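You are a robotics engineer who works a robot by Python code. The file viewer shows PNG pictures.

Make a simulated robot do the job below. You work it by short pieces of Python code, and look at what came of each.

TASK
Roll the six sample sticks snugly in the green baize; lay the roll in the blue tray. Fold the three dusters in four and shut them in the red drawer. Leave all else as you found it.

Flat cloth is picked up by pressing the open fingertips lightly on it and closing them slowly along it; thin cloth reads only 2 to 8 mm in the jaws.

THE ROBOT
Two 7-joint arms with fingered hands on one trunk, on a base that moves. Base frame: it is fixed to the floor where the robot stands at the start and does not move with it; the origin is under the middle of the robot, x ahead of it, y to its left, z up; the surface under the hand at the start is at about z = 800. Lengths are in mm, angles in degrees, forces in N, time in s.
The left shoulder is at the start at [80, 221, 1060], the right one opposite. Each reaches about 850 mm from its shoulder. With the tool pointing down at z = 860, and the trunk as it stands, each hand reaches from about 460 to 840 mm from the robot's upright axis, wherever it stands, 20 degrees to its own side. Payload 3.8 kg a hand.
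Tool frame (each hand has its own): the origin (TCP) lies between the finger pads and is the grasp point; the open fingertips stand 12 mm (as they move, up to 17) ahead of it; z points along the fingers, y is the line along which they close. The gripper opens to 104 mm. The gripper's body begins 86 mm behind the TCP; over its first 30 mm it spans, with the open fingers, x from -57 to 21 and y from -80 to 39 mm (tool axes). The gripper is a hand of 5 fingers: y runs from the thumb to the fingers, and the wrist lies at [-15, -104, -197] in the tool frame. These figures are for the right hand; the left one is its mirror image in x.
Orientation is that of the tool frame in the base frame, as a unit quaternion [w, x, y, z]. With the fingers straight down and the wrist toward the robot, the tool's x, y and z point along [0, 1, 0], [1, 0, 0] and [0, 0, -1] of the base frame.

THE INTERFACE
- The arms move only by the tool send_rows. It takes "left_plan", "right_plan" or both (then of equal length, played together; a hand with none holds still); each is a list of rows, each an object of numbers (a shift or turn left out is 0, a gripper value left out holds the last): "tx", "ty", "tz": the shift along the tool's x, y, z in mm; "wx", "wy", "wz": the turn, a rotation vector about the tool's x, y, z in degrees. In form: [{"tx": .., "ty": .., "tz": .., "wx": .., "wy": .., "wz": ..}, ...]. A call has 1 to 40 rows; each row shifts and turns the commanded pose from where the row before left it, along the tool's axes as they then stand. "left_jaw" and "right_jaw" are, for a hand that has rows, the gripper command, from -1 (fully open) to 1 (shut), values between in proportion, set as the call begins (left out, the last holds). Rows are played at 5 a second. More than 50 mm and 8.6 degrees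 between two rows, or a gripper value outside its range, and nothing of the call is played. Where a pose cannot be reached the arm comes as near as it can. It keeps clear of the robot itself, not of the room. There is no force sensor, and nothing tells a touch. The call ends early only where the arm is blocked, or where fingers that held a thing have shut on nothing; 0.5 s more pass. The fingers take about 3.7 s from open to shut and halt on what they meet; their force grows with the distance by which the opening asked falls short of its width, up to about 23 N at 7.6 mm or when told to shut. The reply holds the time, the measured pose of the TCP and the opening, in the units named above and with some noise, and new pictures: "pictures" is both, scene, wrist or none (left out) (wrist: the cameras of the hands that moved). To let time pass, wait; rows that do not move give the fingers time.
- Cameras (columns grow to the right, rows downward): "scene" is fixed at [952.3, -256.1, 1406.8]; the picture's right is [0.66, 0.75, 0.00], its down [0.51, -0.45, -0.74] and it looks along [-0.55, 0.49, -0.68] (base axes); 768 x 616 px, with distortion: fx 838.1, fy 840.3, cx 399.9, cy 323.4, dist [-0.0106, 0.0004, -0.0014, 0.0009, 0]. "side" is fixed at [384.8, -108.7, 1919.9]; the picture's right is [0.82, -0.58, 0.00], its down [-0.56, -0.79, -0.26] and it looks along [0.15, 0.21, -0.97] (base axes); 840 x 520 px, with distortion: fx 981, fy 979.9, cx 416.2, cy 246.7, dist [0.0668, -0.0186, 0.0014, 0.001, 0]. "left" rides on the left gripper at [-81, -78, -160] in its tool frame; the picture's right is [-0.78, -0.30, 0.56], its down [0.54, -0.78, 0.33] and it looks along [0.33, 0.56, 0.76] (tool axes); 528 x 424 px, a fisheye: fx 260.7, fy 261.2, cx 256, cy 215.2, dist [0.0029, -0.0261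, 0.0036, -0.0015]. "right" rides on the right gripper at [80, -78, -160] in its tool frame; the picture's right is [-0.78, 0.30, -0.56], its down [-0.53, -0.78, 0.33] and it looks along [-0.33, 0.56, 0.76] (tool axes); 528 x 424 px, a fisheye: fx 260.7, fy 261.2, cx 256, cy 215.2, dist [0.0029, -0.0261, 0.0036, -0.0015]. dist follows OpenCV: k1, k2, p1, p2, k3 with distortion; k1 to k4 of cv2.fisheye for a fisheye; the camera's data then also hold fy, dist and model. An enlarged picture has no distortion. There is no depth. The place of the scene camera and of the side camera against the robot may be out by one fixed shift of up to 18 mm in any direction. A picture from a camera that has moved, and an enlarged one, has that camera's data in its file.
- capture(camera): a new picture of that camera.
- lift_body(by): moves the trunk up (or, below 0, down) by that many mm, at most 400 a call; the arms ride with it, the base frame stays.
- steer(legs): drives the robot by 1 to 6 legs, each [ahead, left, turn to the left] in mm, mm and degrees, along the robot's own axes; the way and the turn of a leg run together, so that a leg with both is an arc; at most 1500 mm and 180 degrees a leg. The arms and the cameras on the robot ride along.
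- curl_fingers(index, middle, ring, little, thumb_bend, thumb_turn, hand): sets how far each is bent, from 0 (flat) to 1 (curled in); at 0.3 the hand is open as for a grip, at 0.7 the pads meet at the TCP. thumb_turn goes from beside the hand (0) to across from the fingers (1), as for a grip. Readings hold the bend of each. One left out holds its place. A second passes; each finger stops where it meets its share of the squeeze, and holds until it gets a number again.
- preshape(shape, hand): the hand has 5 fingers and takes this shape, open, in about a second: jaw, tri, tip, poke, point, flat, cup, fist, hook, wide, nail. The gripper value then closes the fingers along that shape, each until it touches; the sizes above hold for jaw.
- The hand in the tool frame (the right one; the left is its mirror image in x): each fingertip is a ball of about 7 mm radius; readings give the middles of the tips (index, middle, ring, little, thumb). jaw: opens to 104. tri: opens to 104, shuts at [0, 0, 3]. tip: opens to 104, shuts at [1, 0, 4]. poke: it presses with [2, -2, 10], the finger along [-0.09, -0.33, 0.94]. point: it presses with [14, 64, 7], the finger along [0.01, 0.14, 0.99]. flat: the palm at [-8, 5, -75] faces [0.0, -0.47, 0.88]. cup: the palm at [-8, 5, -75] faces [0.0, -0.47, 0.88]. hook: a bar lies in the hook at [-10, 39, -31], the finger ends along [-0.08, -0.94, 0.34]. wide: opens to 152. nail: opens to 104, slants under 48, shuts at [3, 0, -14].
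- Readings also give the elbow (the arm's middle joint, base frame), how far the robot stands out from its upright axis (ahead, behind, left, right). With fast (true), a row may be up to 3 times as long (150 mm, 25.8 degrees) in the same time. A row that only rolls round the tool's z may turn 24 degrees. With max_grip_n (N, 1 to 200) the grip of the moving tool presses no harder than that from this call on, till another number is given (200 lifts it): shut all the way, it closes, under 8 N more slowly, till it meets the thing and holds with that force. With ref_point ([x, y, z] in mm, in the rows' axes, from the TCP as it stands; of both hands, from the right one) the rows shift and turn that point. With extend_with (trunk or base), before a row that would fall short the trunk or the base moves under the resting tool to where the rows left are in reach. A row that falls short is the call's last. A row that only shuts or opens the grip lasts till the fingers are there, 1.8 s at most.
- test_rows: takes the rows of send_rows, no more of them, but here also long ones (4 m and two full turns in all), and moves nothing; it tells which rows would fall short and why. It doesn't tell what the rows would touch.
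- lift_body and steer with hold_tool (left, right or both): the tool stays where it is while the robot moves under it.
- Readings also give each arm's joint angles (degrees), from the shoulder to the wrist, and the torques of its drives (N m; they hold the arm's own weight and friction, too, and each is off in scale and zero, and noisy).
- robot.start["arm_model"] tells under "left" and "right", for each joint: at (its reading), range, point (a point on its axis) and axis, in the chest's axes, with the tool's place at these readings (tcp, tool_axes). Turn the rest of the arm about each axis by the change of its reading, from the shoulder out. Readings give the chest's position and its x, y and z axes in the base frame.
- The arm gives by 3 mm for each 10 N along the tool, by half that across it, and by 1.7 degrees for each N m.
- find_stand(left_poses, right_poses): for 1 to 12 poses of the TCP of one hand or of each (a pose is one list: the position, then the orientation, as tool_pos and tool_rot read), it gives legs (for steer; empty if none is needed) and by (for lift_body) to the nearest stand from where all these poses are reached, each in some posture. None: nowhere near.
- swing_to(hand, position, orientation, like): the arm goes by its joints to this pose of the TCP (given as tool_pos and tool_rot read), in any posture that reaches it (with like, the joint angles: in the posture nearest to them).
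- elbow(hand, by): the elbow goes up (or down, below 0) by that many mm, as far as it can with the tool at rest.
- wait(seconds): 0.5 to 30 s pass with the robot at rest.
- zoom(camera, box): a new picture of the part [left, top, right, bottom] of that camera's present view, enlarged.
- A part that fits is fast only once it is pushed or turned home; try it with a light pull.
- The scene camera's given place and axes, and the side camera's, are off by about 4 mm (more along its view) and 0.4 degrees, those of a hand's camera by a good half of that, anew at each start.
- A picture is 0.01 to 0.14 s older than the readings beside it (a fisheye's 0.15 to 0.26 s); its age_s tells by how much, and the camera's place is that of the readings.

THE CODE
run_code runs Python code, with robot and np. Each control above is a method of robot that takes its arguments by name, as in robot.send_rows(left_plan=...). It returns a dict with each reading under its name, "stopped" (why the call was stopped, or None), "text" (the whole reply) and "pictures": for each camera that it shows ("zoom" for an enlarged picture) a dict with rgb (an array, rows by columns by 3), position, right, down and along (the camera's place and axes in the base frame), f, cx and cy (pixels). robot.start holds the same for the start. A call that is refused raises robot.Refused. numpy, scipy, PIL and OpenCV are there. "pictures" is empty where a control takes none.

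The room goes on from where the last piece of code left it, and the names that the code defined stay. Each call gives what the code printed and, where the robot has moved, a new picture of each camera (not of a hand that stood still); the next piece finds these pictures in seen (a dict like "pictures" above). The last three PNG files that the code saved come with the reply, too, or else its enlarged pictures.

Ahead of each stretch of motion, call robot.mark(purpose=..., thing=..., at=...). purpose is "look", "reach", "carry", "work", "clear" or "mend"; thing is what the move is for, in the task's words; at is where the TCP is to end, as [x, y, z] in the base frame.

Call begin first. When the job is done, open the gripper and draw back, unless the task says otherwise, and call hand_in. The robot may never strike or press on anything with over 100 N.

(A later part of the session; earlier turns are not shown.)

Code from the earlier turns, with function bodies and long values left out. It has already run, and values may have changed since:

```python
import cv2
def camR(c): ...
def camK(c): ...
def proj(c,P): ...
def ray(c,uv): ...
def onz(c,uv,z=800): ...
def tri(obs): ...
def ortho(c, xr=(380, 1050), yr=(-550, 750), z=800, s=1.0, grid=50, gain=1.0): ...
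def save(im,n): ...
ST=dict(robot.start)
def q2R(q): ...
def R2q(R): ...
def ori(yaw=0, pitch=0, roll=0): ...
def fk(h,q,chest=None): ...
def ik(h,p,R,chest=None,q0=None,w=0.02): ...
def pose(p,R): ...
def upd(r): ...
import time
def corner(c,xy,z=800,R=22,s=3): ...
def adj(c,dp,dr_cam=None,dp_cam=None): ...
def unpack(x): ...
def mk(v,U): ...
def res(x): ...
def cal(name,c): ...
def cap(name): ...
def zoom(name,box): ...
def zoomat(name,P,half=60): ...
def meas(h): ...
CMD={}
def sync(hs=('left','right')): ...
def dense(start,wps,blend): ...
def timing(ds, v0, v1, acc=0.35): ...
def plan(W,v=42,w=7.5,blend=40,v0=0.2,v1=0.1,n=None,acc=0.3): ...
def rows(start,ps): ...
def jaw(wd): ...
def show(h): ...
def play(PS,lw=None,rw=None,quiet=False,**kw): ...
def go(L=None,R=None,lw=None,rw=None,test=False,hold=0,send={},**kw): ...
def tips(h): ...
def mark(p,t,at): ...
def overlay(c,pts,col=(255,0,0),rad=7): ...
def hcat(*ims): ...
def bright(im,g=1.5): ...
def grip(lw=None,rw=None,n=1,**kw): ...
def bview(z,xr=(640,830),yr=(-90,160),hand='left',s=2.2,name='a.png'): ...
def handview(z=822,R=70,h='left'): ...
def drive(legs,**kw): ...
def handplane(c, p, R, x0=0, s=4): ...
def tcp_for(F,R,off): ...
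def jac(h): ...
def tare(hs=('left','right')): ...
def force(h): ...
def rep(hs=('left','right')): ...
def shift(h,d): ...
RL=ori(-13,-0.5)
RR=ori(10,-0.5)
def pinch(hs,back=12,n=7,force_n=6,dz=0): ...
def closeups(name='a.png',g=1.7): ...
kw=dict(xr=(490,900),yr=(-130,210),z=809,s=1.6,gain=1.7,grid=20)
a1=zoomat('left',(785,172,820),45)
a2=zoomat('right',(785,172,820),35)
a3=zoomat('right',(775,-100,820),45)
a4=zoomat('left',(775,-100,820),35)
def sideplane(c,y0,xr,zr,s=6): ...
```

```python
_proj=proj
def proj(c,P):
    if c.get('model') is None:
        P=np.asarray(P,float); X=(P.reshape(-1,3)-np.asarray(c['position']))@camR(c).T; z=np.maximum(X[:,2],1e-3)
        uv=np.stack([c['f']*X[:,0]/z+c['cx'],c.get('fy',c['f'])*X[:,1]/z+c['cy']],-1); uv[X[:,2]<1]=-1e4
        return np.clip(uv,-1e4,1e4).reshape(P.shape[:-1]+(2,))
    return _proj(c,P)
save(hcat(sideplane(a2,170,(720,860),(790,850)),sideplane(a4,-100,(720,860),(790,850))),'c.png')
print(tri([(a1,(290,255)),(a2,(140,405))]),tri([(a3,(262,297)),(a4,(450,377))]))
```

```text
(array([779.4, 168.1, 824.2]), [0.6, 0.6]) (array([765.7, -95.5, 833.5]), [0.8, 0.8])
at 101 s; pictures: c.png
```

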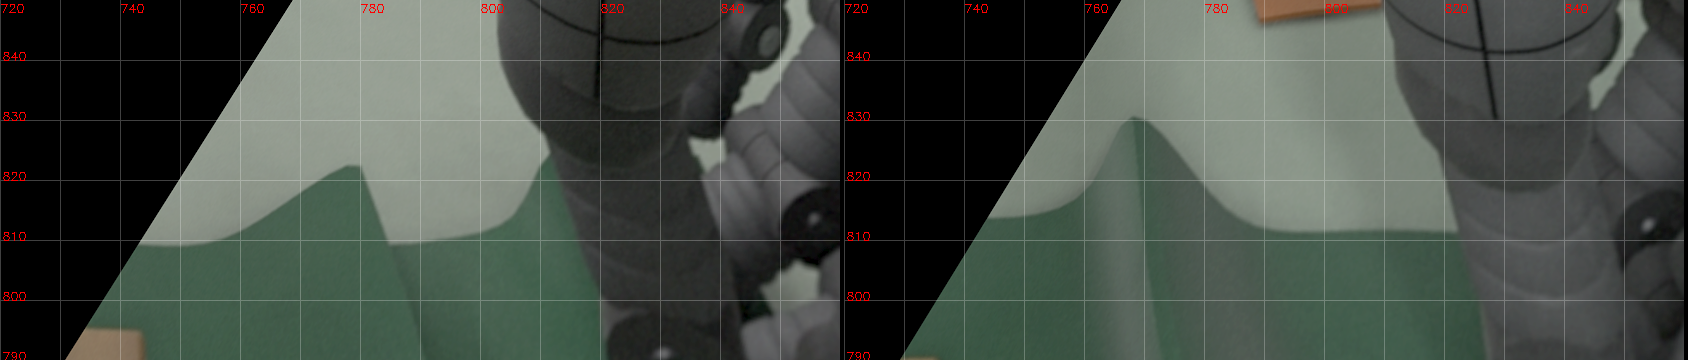

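```python
mark('mend','green baize',(826,132,815))
def along(h,d,dz=0,R=None):
    p,Rc=CMD[h]; v=Rc.apply([0,1,0]); v[2]=0; v/=np.linalg.norm(v); return (p+v*d+[0,0,dz],R if R is not None else Rc)
r=go([along('left',-5,0.7)],[along('right',-6,0)],lw=66,rw=66,v=3,n=12,send=dict(quiet=True,max_grip_n=12)); rep()
kw=dict(xr=(660,900),yr=(-130,210),z=808,s=1.6,gain=1.7,grid=20)
save(hcat(ortho(cap('side'),**kw),ortho(cap('left'),**kw),ortho(cap('right'),**kw)),'a.png'); closeups('b.png'); bview(843,hand=None,name='c.png')
print(tips('left'),tips('right'))
```

```text
left z 817.1 cmd 815.0 F (array([ 0.8, -0.7,  3.5]), 4.3) w 66.1 tips [ 41.3   4.7  40.1   4.   40.3  -0.8 -40.9   2.8]
right z 816.1 cmd 814.0 F (array([2.9, 0.5, 1.6]), 4.0) w 66.4 tips [ 40.1   3.8  39.9   4.2  40.6   0.  -40.7   3.8]
[[863.9 117.9 812.3]
 [866.7 135.1 813. ]
 [870.8 151.4 817.8]
 [874.7 165.3 829. ]
 [785.3 142.8 814.4]] [[856.5 -50.1 812. ]
 [859.5 -67.6 811.7]
 [863.1 -83.7 815.9]
 [868.8 -97.7 827.6]
 [778.2 -71.1 812.5]]
at 105 s; pictures: scene, right, left, side, a.png, b.png, c.png
```

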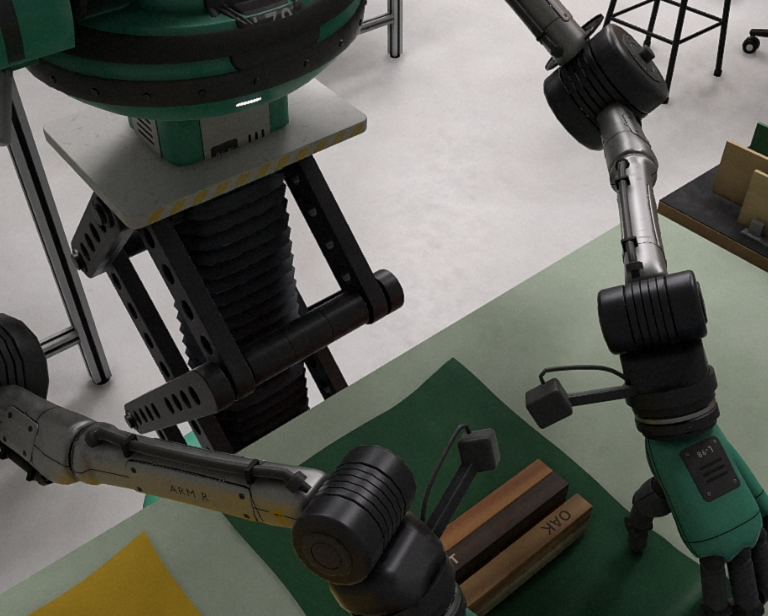

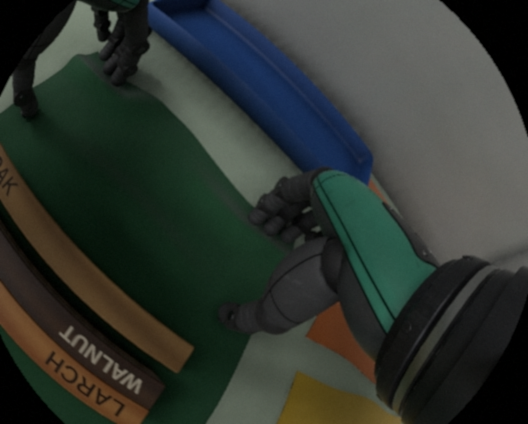

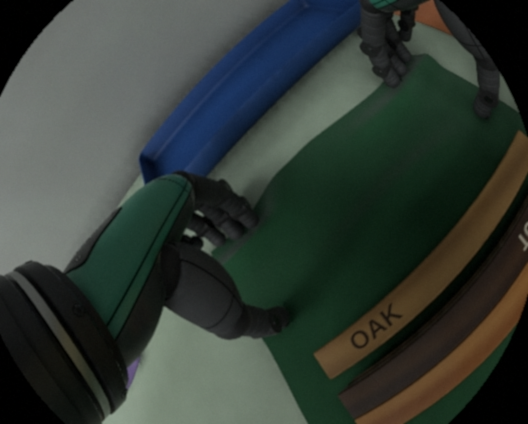

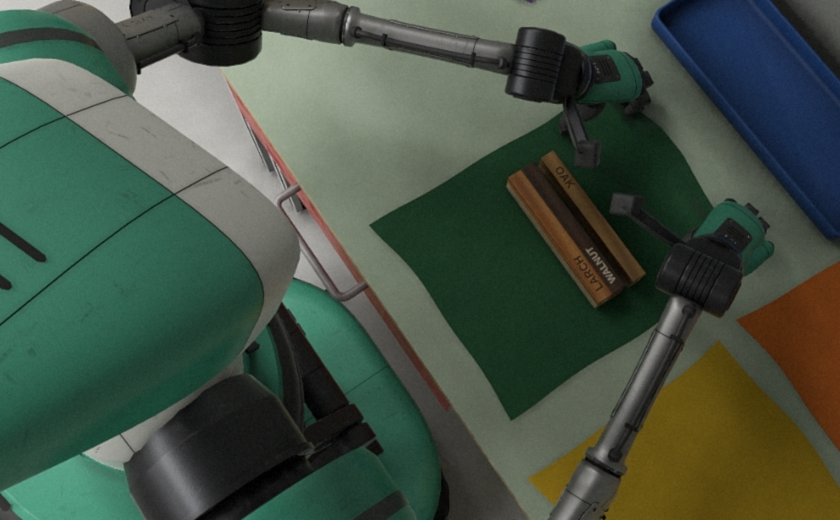

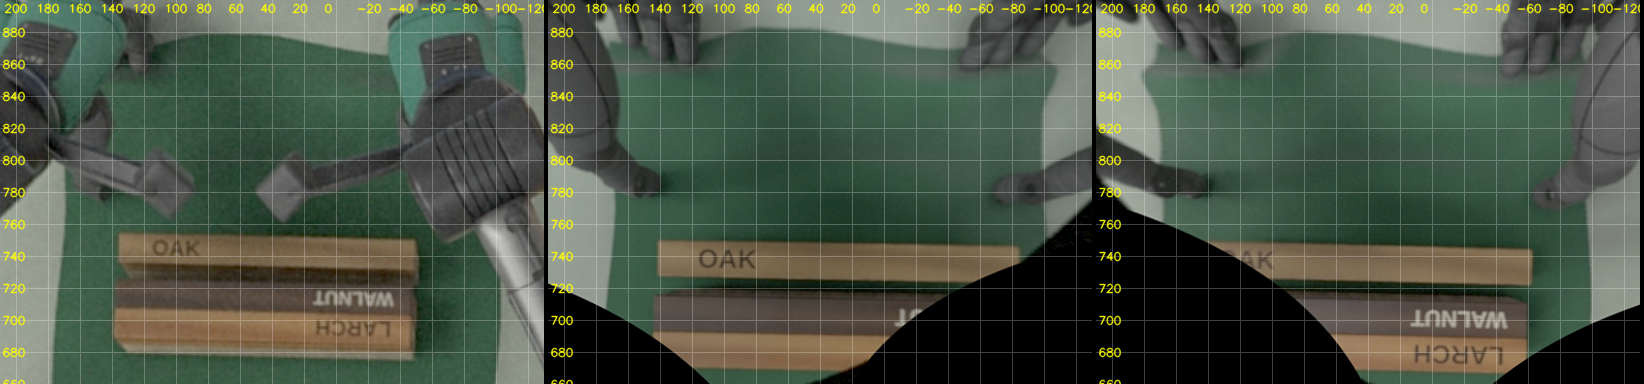

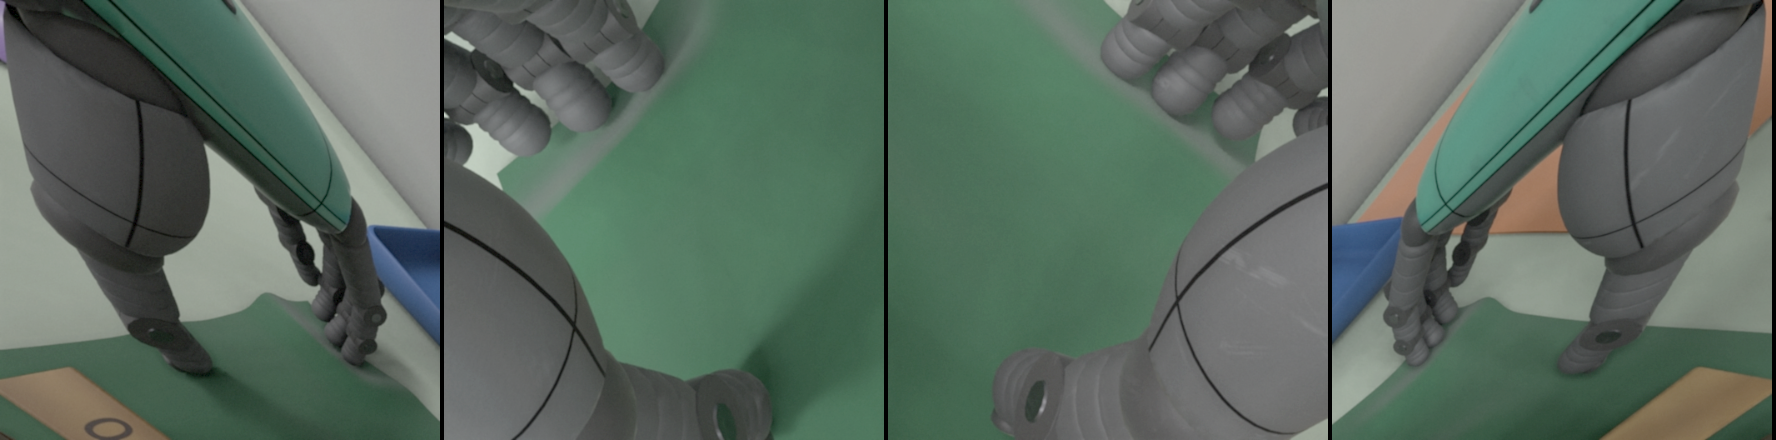

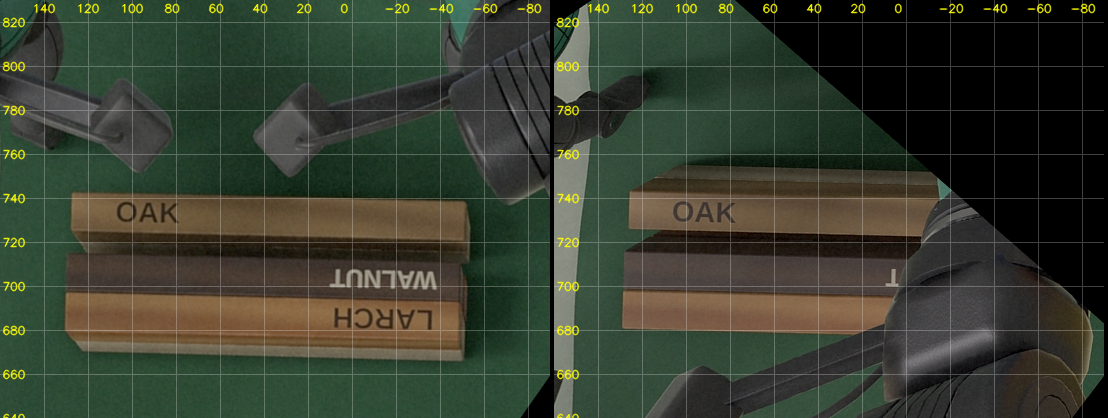

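```python
a2=zoomat('right',(840,172,815),35); a4=zoomat('left',(840,-100,815),35)
a1=zoomat('left',(855,150,812),40); a3=zoomat('right',(850,-70,812),40)
save(hcat(sideplane(a2,171,(770,900),(790,850)),sideplane(a4,-100,(770,900),(790,850))),'c.png')
save(bright(hcat(a2['rgb'],a4['rgb']),1.7),'a.png'); save(bright(hcat(a1['rgb'],a3['rgb']),1.7),'b.png')
```

```text
at 105 s; pictures: c.png, a.png, b.png
```

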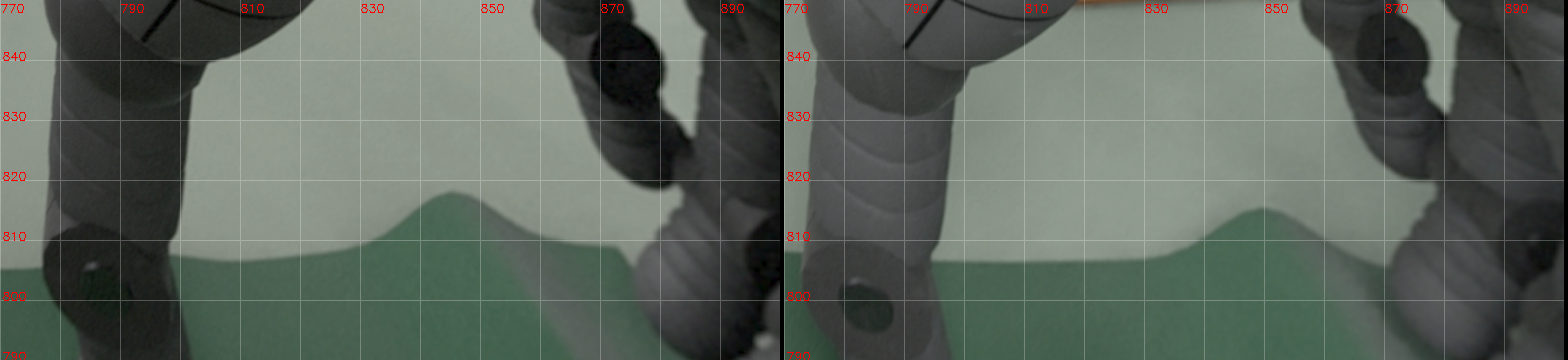

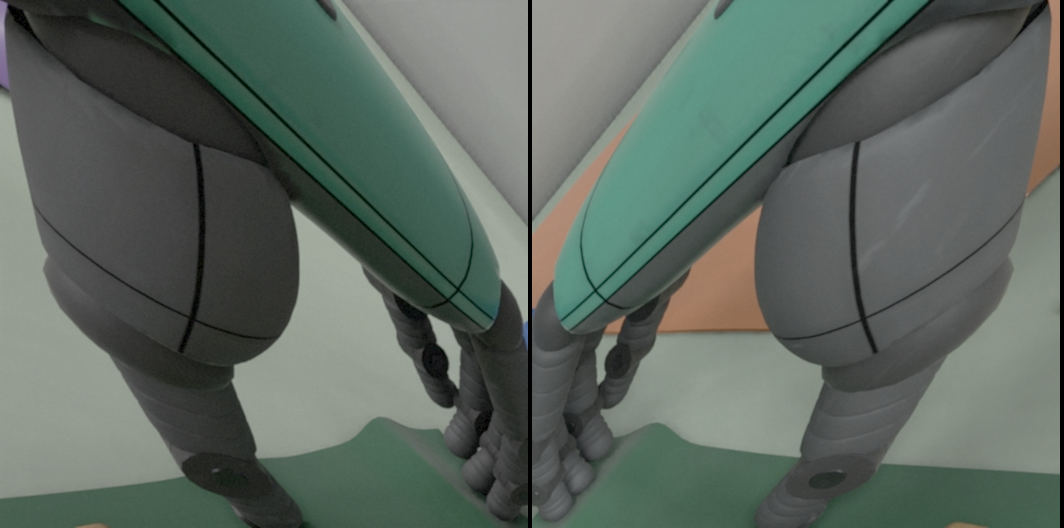

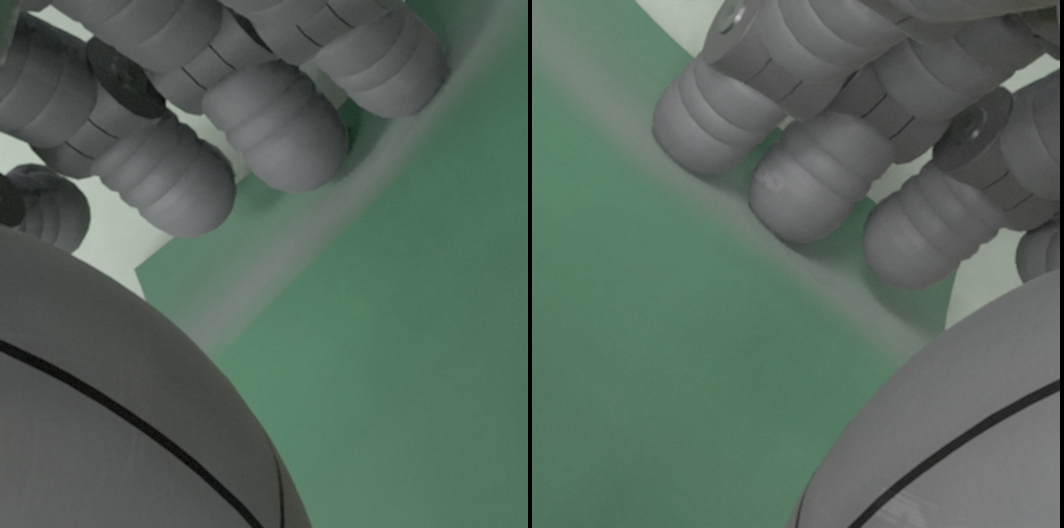

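```python
mark('work','green baize',(838,129,815))
CMD0=dict(CMD)
r=pinch(('left','right'),back=-13,n=13,force_n=7); closeups('b.png')
a2=zoomat('right',(840,172,815),35); a4=zoomat('left',(840,-100,815),35)
save(bright(hcat(a2['rgb'],a4['rgb']),1.7),'a.png'); bview(843,hand=None,name='c.png')
```

```text
left z 817.4 cmd 815.0 F (array([ 1.2, -1.4,  4.3]), 5.8) w 0.0 tips [ 4.   5.2  2.9  4.3 -1.4  0.6 -8.4  4.3]
right z 816.9 cmd 814.0 F (array([2.9, 1.3, 3.2]), 5.8) w 0.0 tips [ 3.4  5.1  2.5  4.6 -0.4  0.6 -8.9  4.9]
at 108 s; pictures: scene, right, left, side, b.png, a.png, c.png
```

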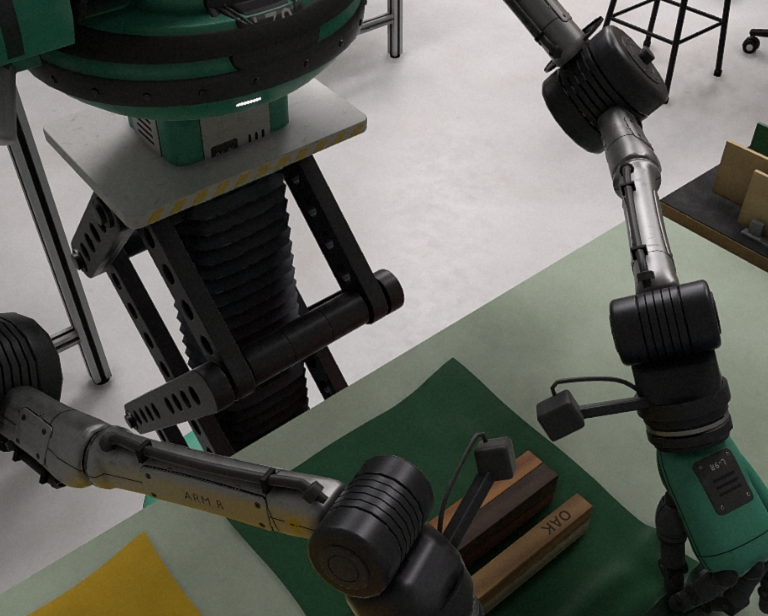

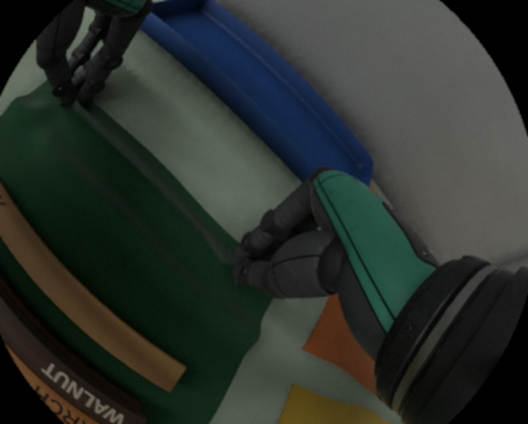

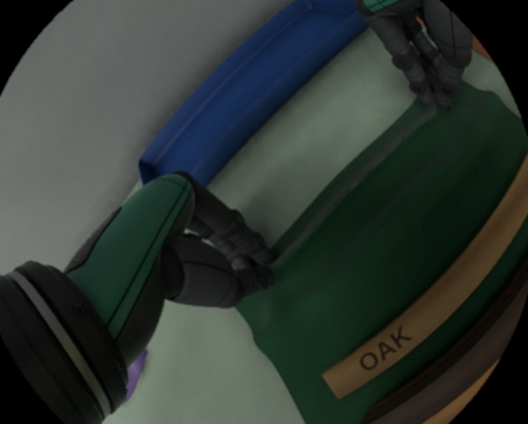

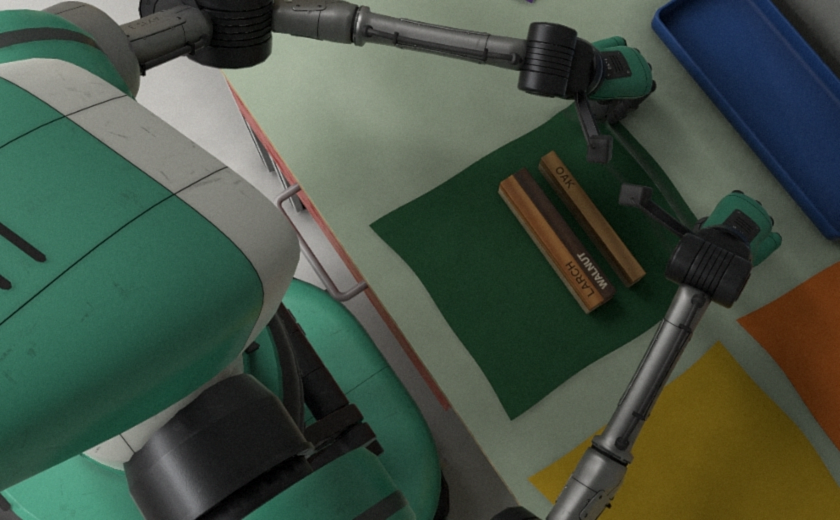

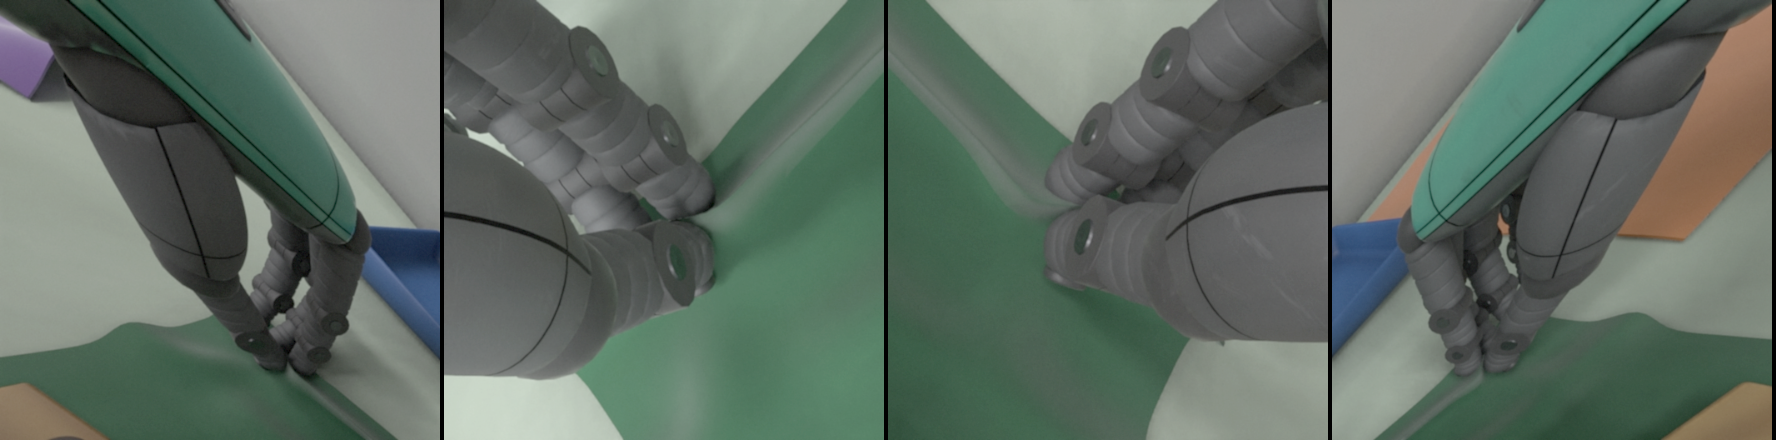

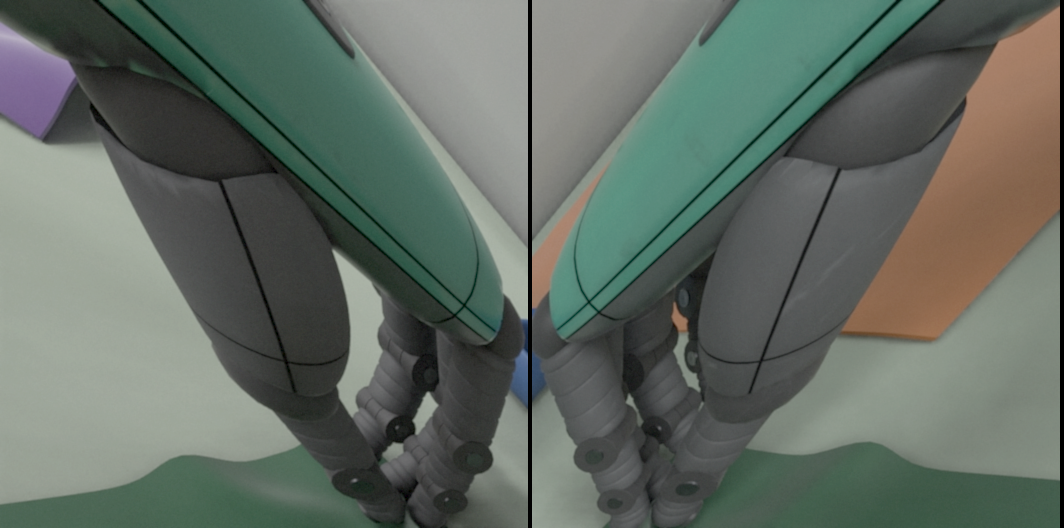

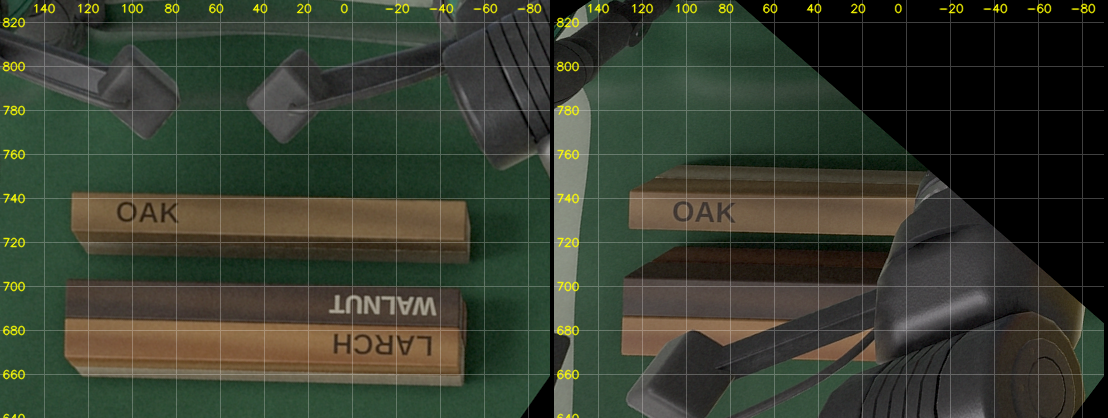

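```python
def lifttest(hs,d,**kw):
    W={h:[shift(h,d)] for h in hs}
    return go(W.get('left'),W.get('right'),0 if 'left' in hs else None,0 if 'right' in hs else None,**kw)
r=grip(0,0,max_grip_n=25,quiet=True); rep()
r=lifttest(('left','right'),(-6,0,28),v=10,send=dict(quiet=True)); rep(); closeups('b.png'); bview(843,hand=None,name='c.png'); print(ST['time_s'])
```

```text
left z 817.2 cmd 815.0 F (array([ 0.4, -2.2,  3.9]), 5.2) w 0.0 tips [ 3.5  4.7  2.2  3.4 -1.4  0.6 -6.6  3.7]
right z 816.9 cmd 814.0 F (array([2.5, 1.5, 2.9]), 5.2) w 0.0 tips [ 5.1  4.3  1.5  4.9 -0.4  0.6 -7.2  4.2]
left z 843.0 cmd 843.0 F (array([ 0.5, -2. , -0.4]), 0.8) w 0.0 tips [ 4.7  4.5  2.5  3.  -1.4  0.6 -7.7  2.9]
right z 842.3 cmd 842.0 F (array([ 1.3,  2. , -0.7]), 0.8) w 0.0 tips [ 5.4  4.6  2.3  4.3 -0.4  0.6 -6.1  3.6]
110.7
at 111 s; pictures: scene, right, left, side, b.png, c.png
```

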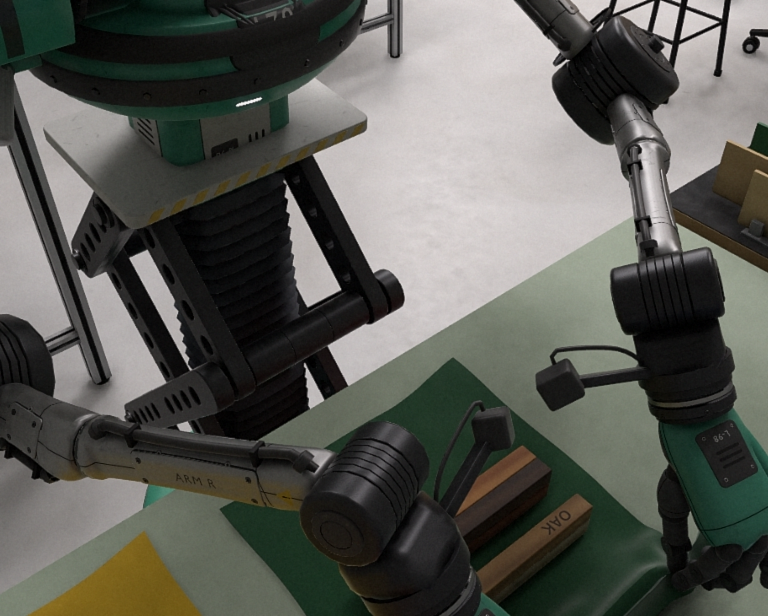

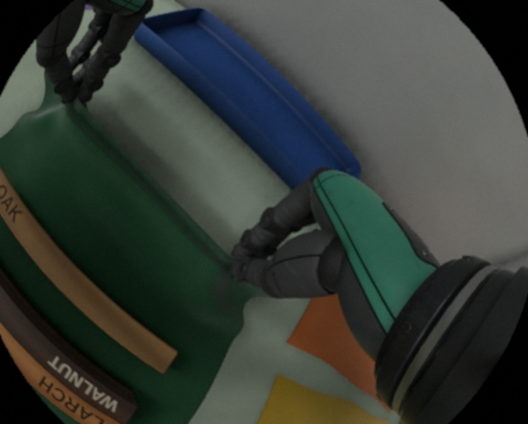

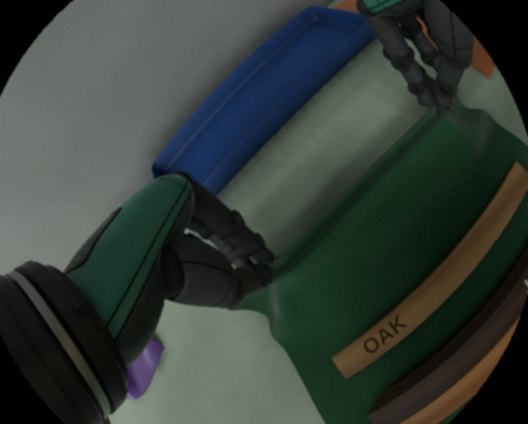

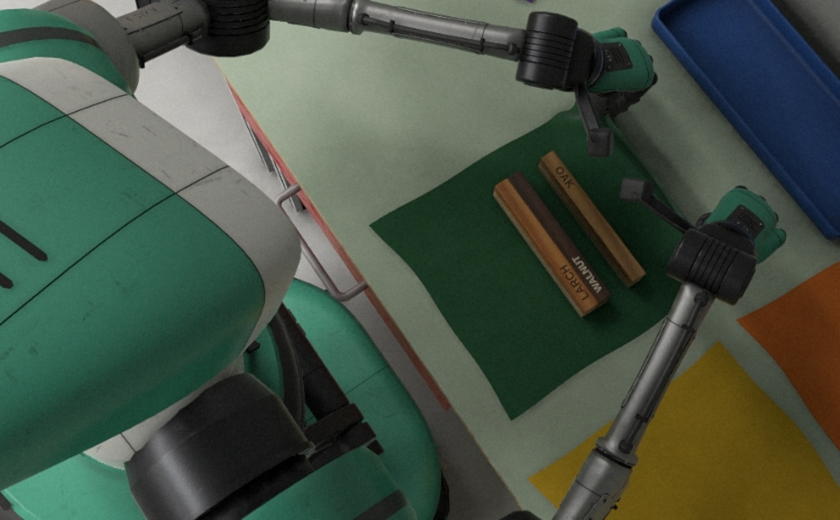

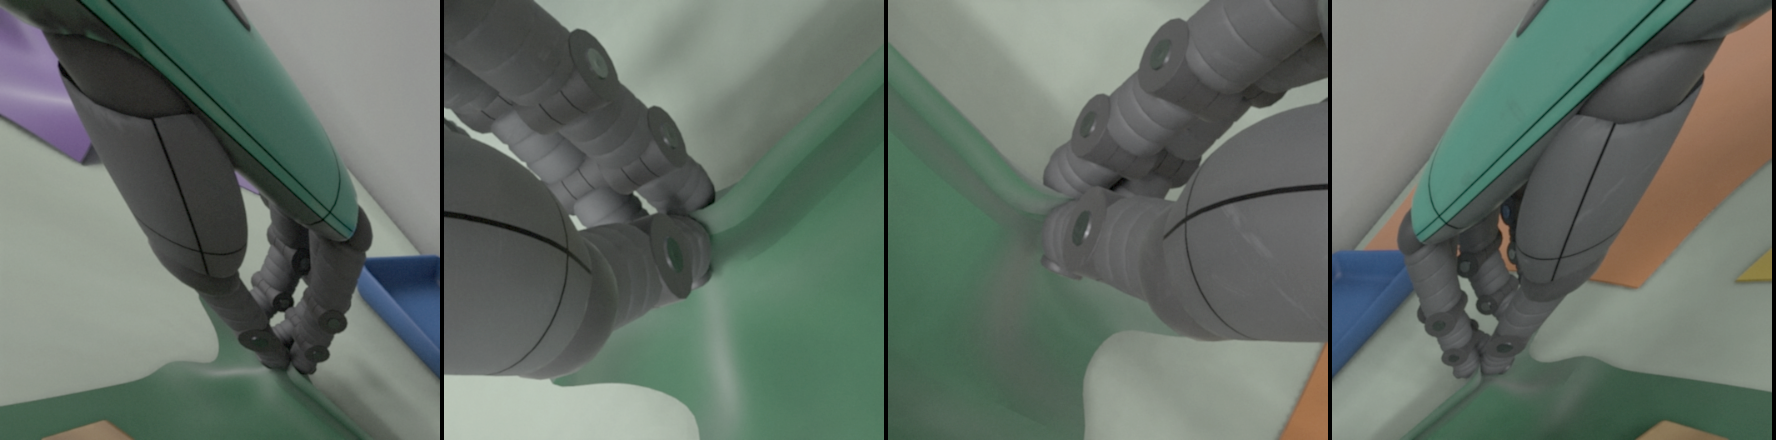

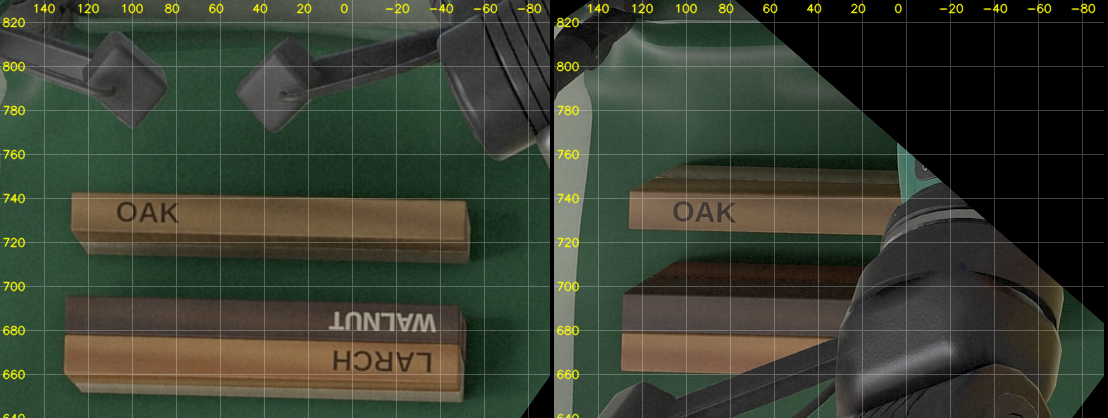

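```python
print(CMD['left'][0],CMD['right'][0])
mark('mend','sample sticks',(846,129,819))
t0=time.time()
r=go([((846,128,819.5),)],[((840,-60,819),)],v=12,send=dict(quiet=True)); t1=time.time(); print(ST['time_s'],t1-t0)
def bpos():
    c=zoomat('side',(700,40,830),110); im=ortho(c,(580,830),(-30,-10),843,4,grid=0).astype(float).mean(1)
    m=(im[:,0]-im[:,1])>2; xs=830-np.arange(len(m))/4; e=np.nonzero(np.diff(m.astype(int)))[0]; return xs[e].round(1)
print(bpos())
r=grip(22,22,quiet=True); t2=time.time(); print(ST['time_s'],t2-t1,bpos())
r=go([((846,128,850),),((770,90,900),ori(-5,10))],[((840,-60,850),),((825,-110,900),ori(15))],v=35,blend=25,v1=0.3); print(ST['time_s'],time.time()-t2,bpos())
bview(843,hand=None,name='c.png',xr=(600,900))
```

```text
[831.1 130.9 843. ] [824.1 -60.9 842. ]
112.1 5.8557188510894775
[741.8 714.  687.8 644.5]
113.3 5.9697747230529785 [742.5 714.8 685.5 642.5]
left pos [770.2  89.9 900.1] err [ 0.2 -0.1  0.1] [0.1 0.1 0. ] w 22.9 q [ 50.  21. -63. 104.   9. -81.  61.] elb [492.0, 405.9, 1014.0] tau [11.71, -2.64, 6.68, 4.61, -0.76, 0.48, -0.01]
right pos [ 825.3 -110.8  900. ] err [ 0.3 -0.8  0. ] [ 0.1 -0.1 -0. ] w 23.5 q [ 36.  32. -23.  95.  36. -74.   8.] elb [431.9, -258.0, 999.0] tau [9.78, 2.18, 5.72, 2.67, -0.18, 0.75, -0.1]
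115.0 3.7085492610931396 [742.5 715.  684.2 641.2]
at 115 s; pictures: scene, right, left, side, c.png
```

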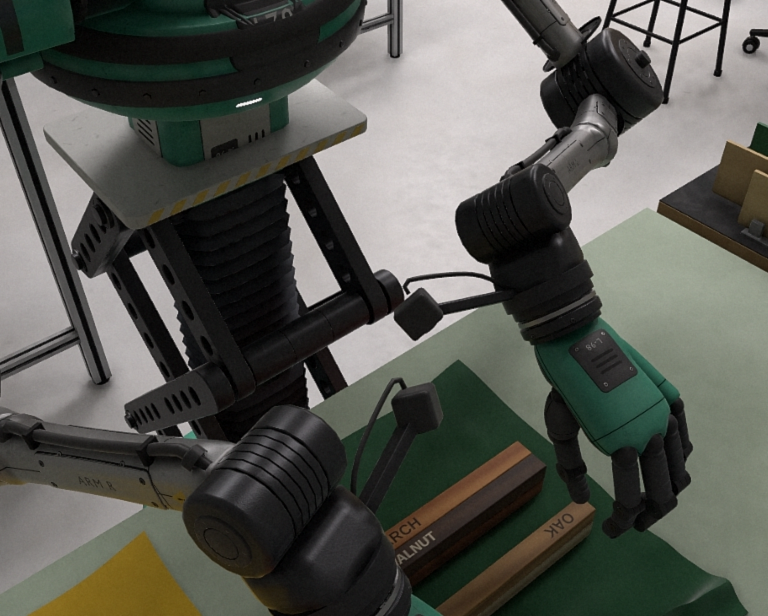

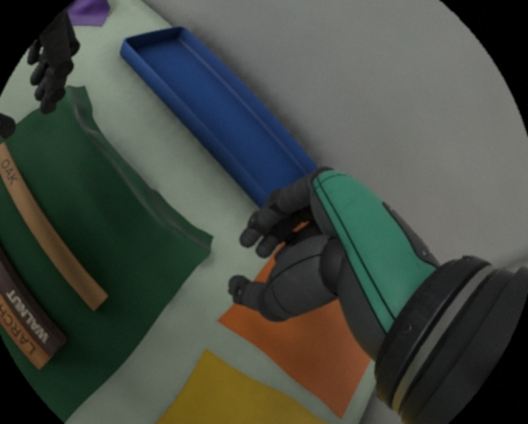

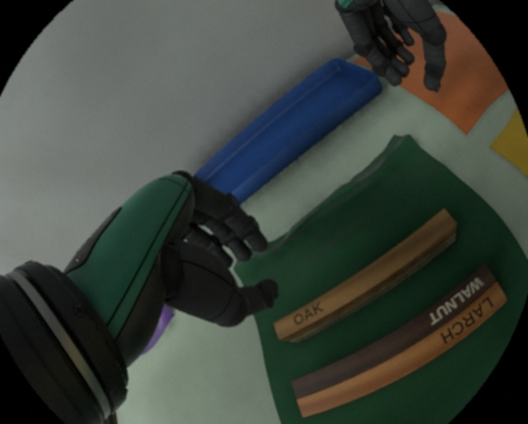

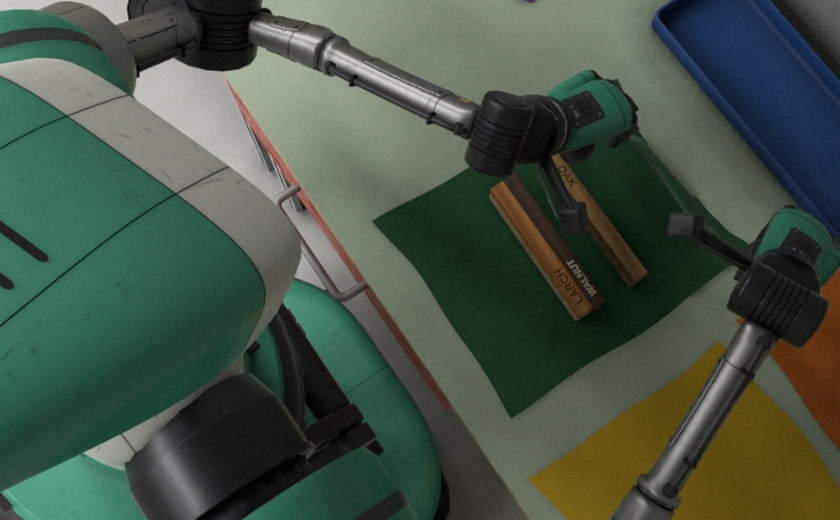

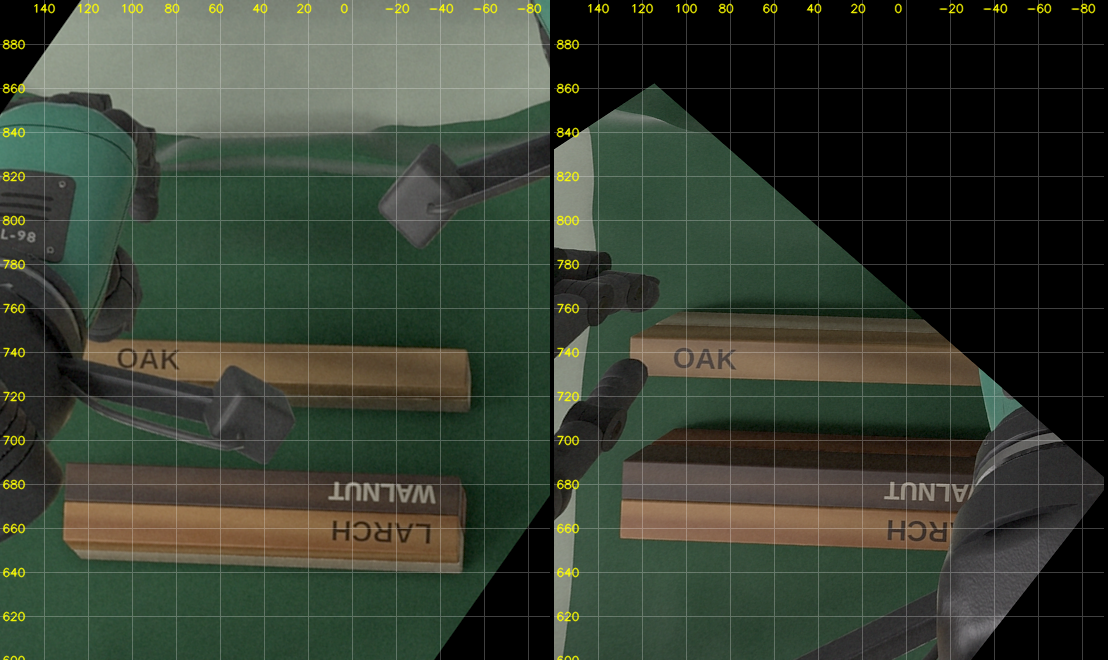

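```python
Rq=ori(-2,28); TO=(0,-42,3)
w1=[(tcp_for((650,40,875),Rq,TO),Rq),(tcp_for((640,37.5,850),Rq,TO),Rq),(tcp_for((640,37.5,819),Rq,TO),Rq)]
w2=[(tcp_for((686,36.5,819),Rq,TO),Rq)]
t=go(w1+w2+[((721.5,35,822),ori(-2.5)),((760,34,822),)],test=True,blend=15)
if 'short' not in t:
    mark('mend','sample sticks',w2[0][0])
    r=go(w1,lw=70,v=30,blend=20,n=9,send=dict(quiet=True)); print(tips('left')[4],bpos())
    r=go(w2,v=8); print(tips('left'),bpos()); bview(843,name='c.png',xr=(620,830))
```

```text
12 every row is in reach
left fingertips at the last pose, as now bent (base frame): [[778.0, 27.0, 818.0], [779.0, 44.0, 818.0], [779.0, 60.0, 822.0], [782.0, 75.0, 834.0], [741.0, 35.0, 819.0]]
[639.7  37.8 819.6] [742.5 714.8 684.5 641.2]
left pos [722.6  35.  841.5] err [ 0.9 -0.3  0.1] [ 0.   0.2 -0.1] w 72.2 q [ 42.  15. -79. 100. -25. -80.  82.] elb [459.0, 376.9, 975.0] tau [9.62, -3.49, 5.79, 5.65, -1.16, 0.16, 0.03]
[[761.1  27.1 857.4]
 [761.5  44.8 857.1]
 [761.   61.2 860.9]
 [756.1  75.8 872.4]
 [685.4  36.9 819. ]] [745.2 681.2]
at 119 s; pictures: scene, left, side, c.png
```

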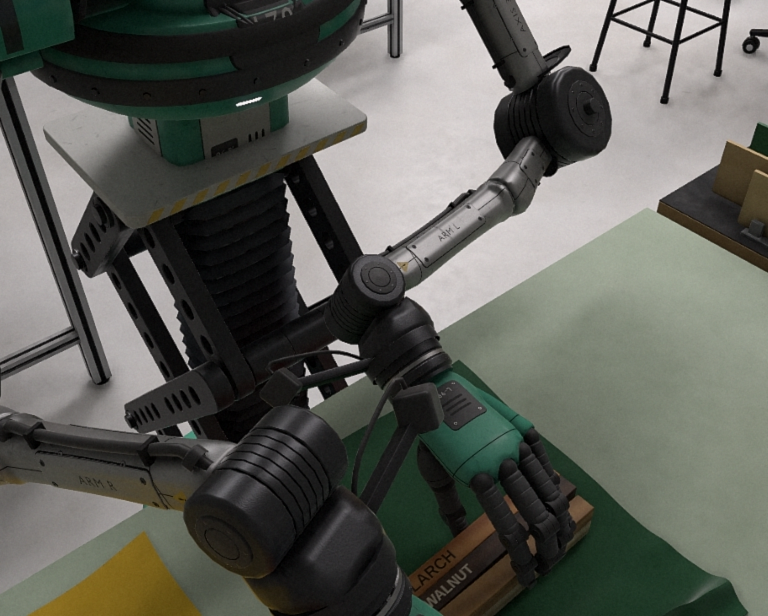

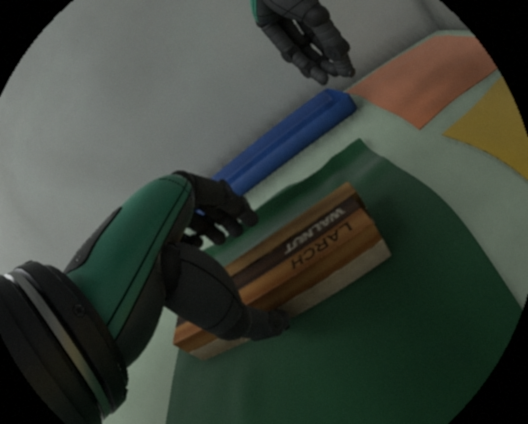

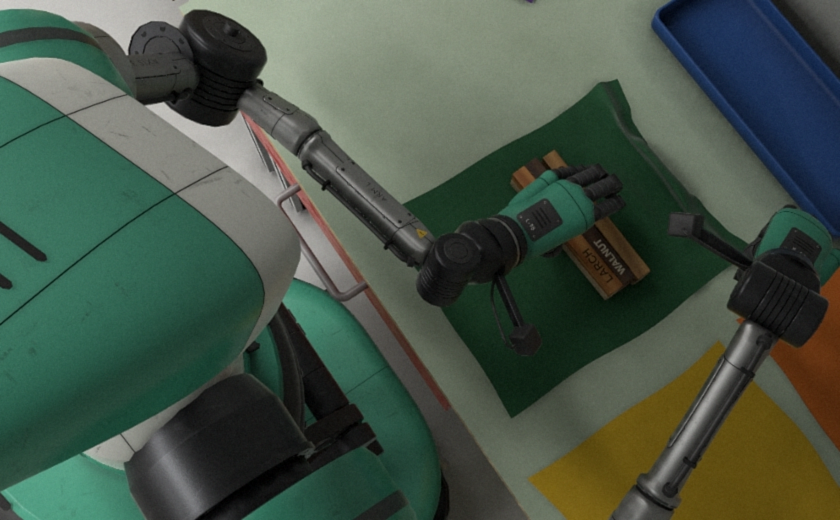

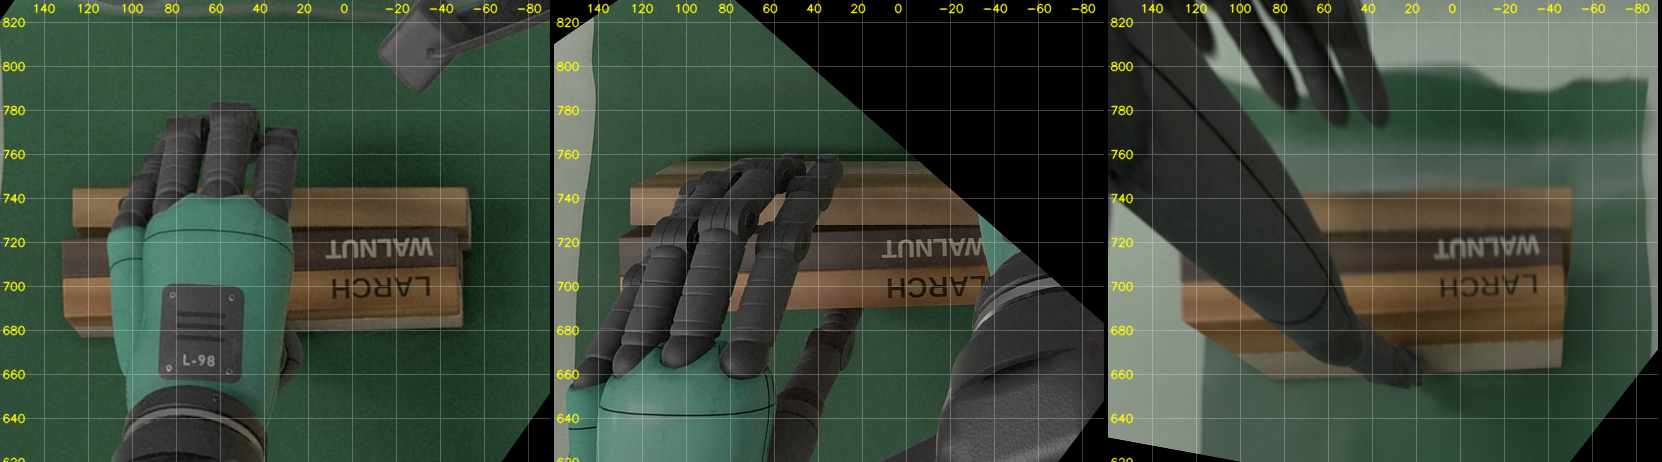

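```python
r=go([(tcp_for((680,36.5,819),ori(-2,14),TO),ori(-2,14)),((720.5,35,822),ori(-4))],v=12,w=6,blend=5,send=dict(quiet=True))
r=grip(lw=48,max_grip_n=6,quiet=True); print(ST['left_width'],bpos())
mark('work','sample sticks',(760,33,822))
r=go([((760,33,822.3),ori(-5))],v=10); print(bpos()); bview(843,name='c.png',xr=(660,870))
```

```text
50.5 [745.8 682.8]
left pos [760.8  32.9 822.1] err [ 0.8 -0.1 -0.2] [-0.2  0.  -0.1] w 50.2 q [ 49.   8. -66.  84.  12. -77.  60.] elb [495.0, 342.9, 1003.1] tau [12.56, -4.64, 6.06, 5.68, -0.77, 0.58, 0.0]
[783.8 723.8]
at 124 s; pictures: scene, left, side, c.png
```

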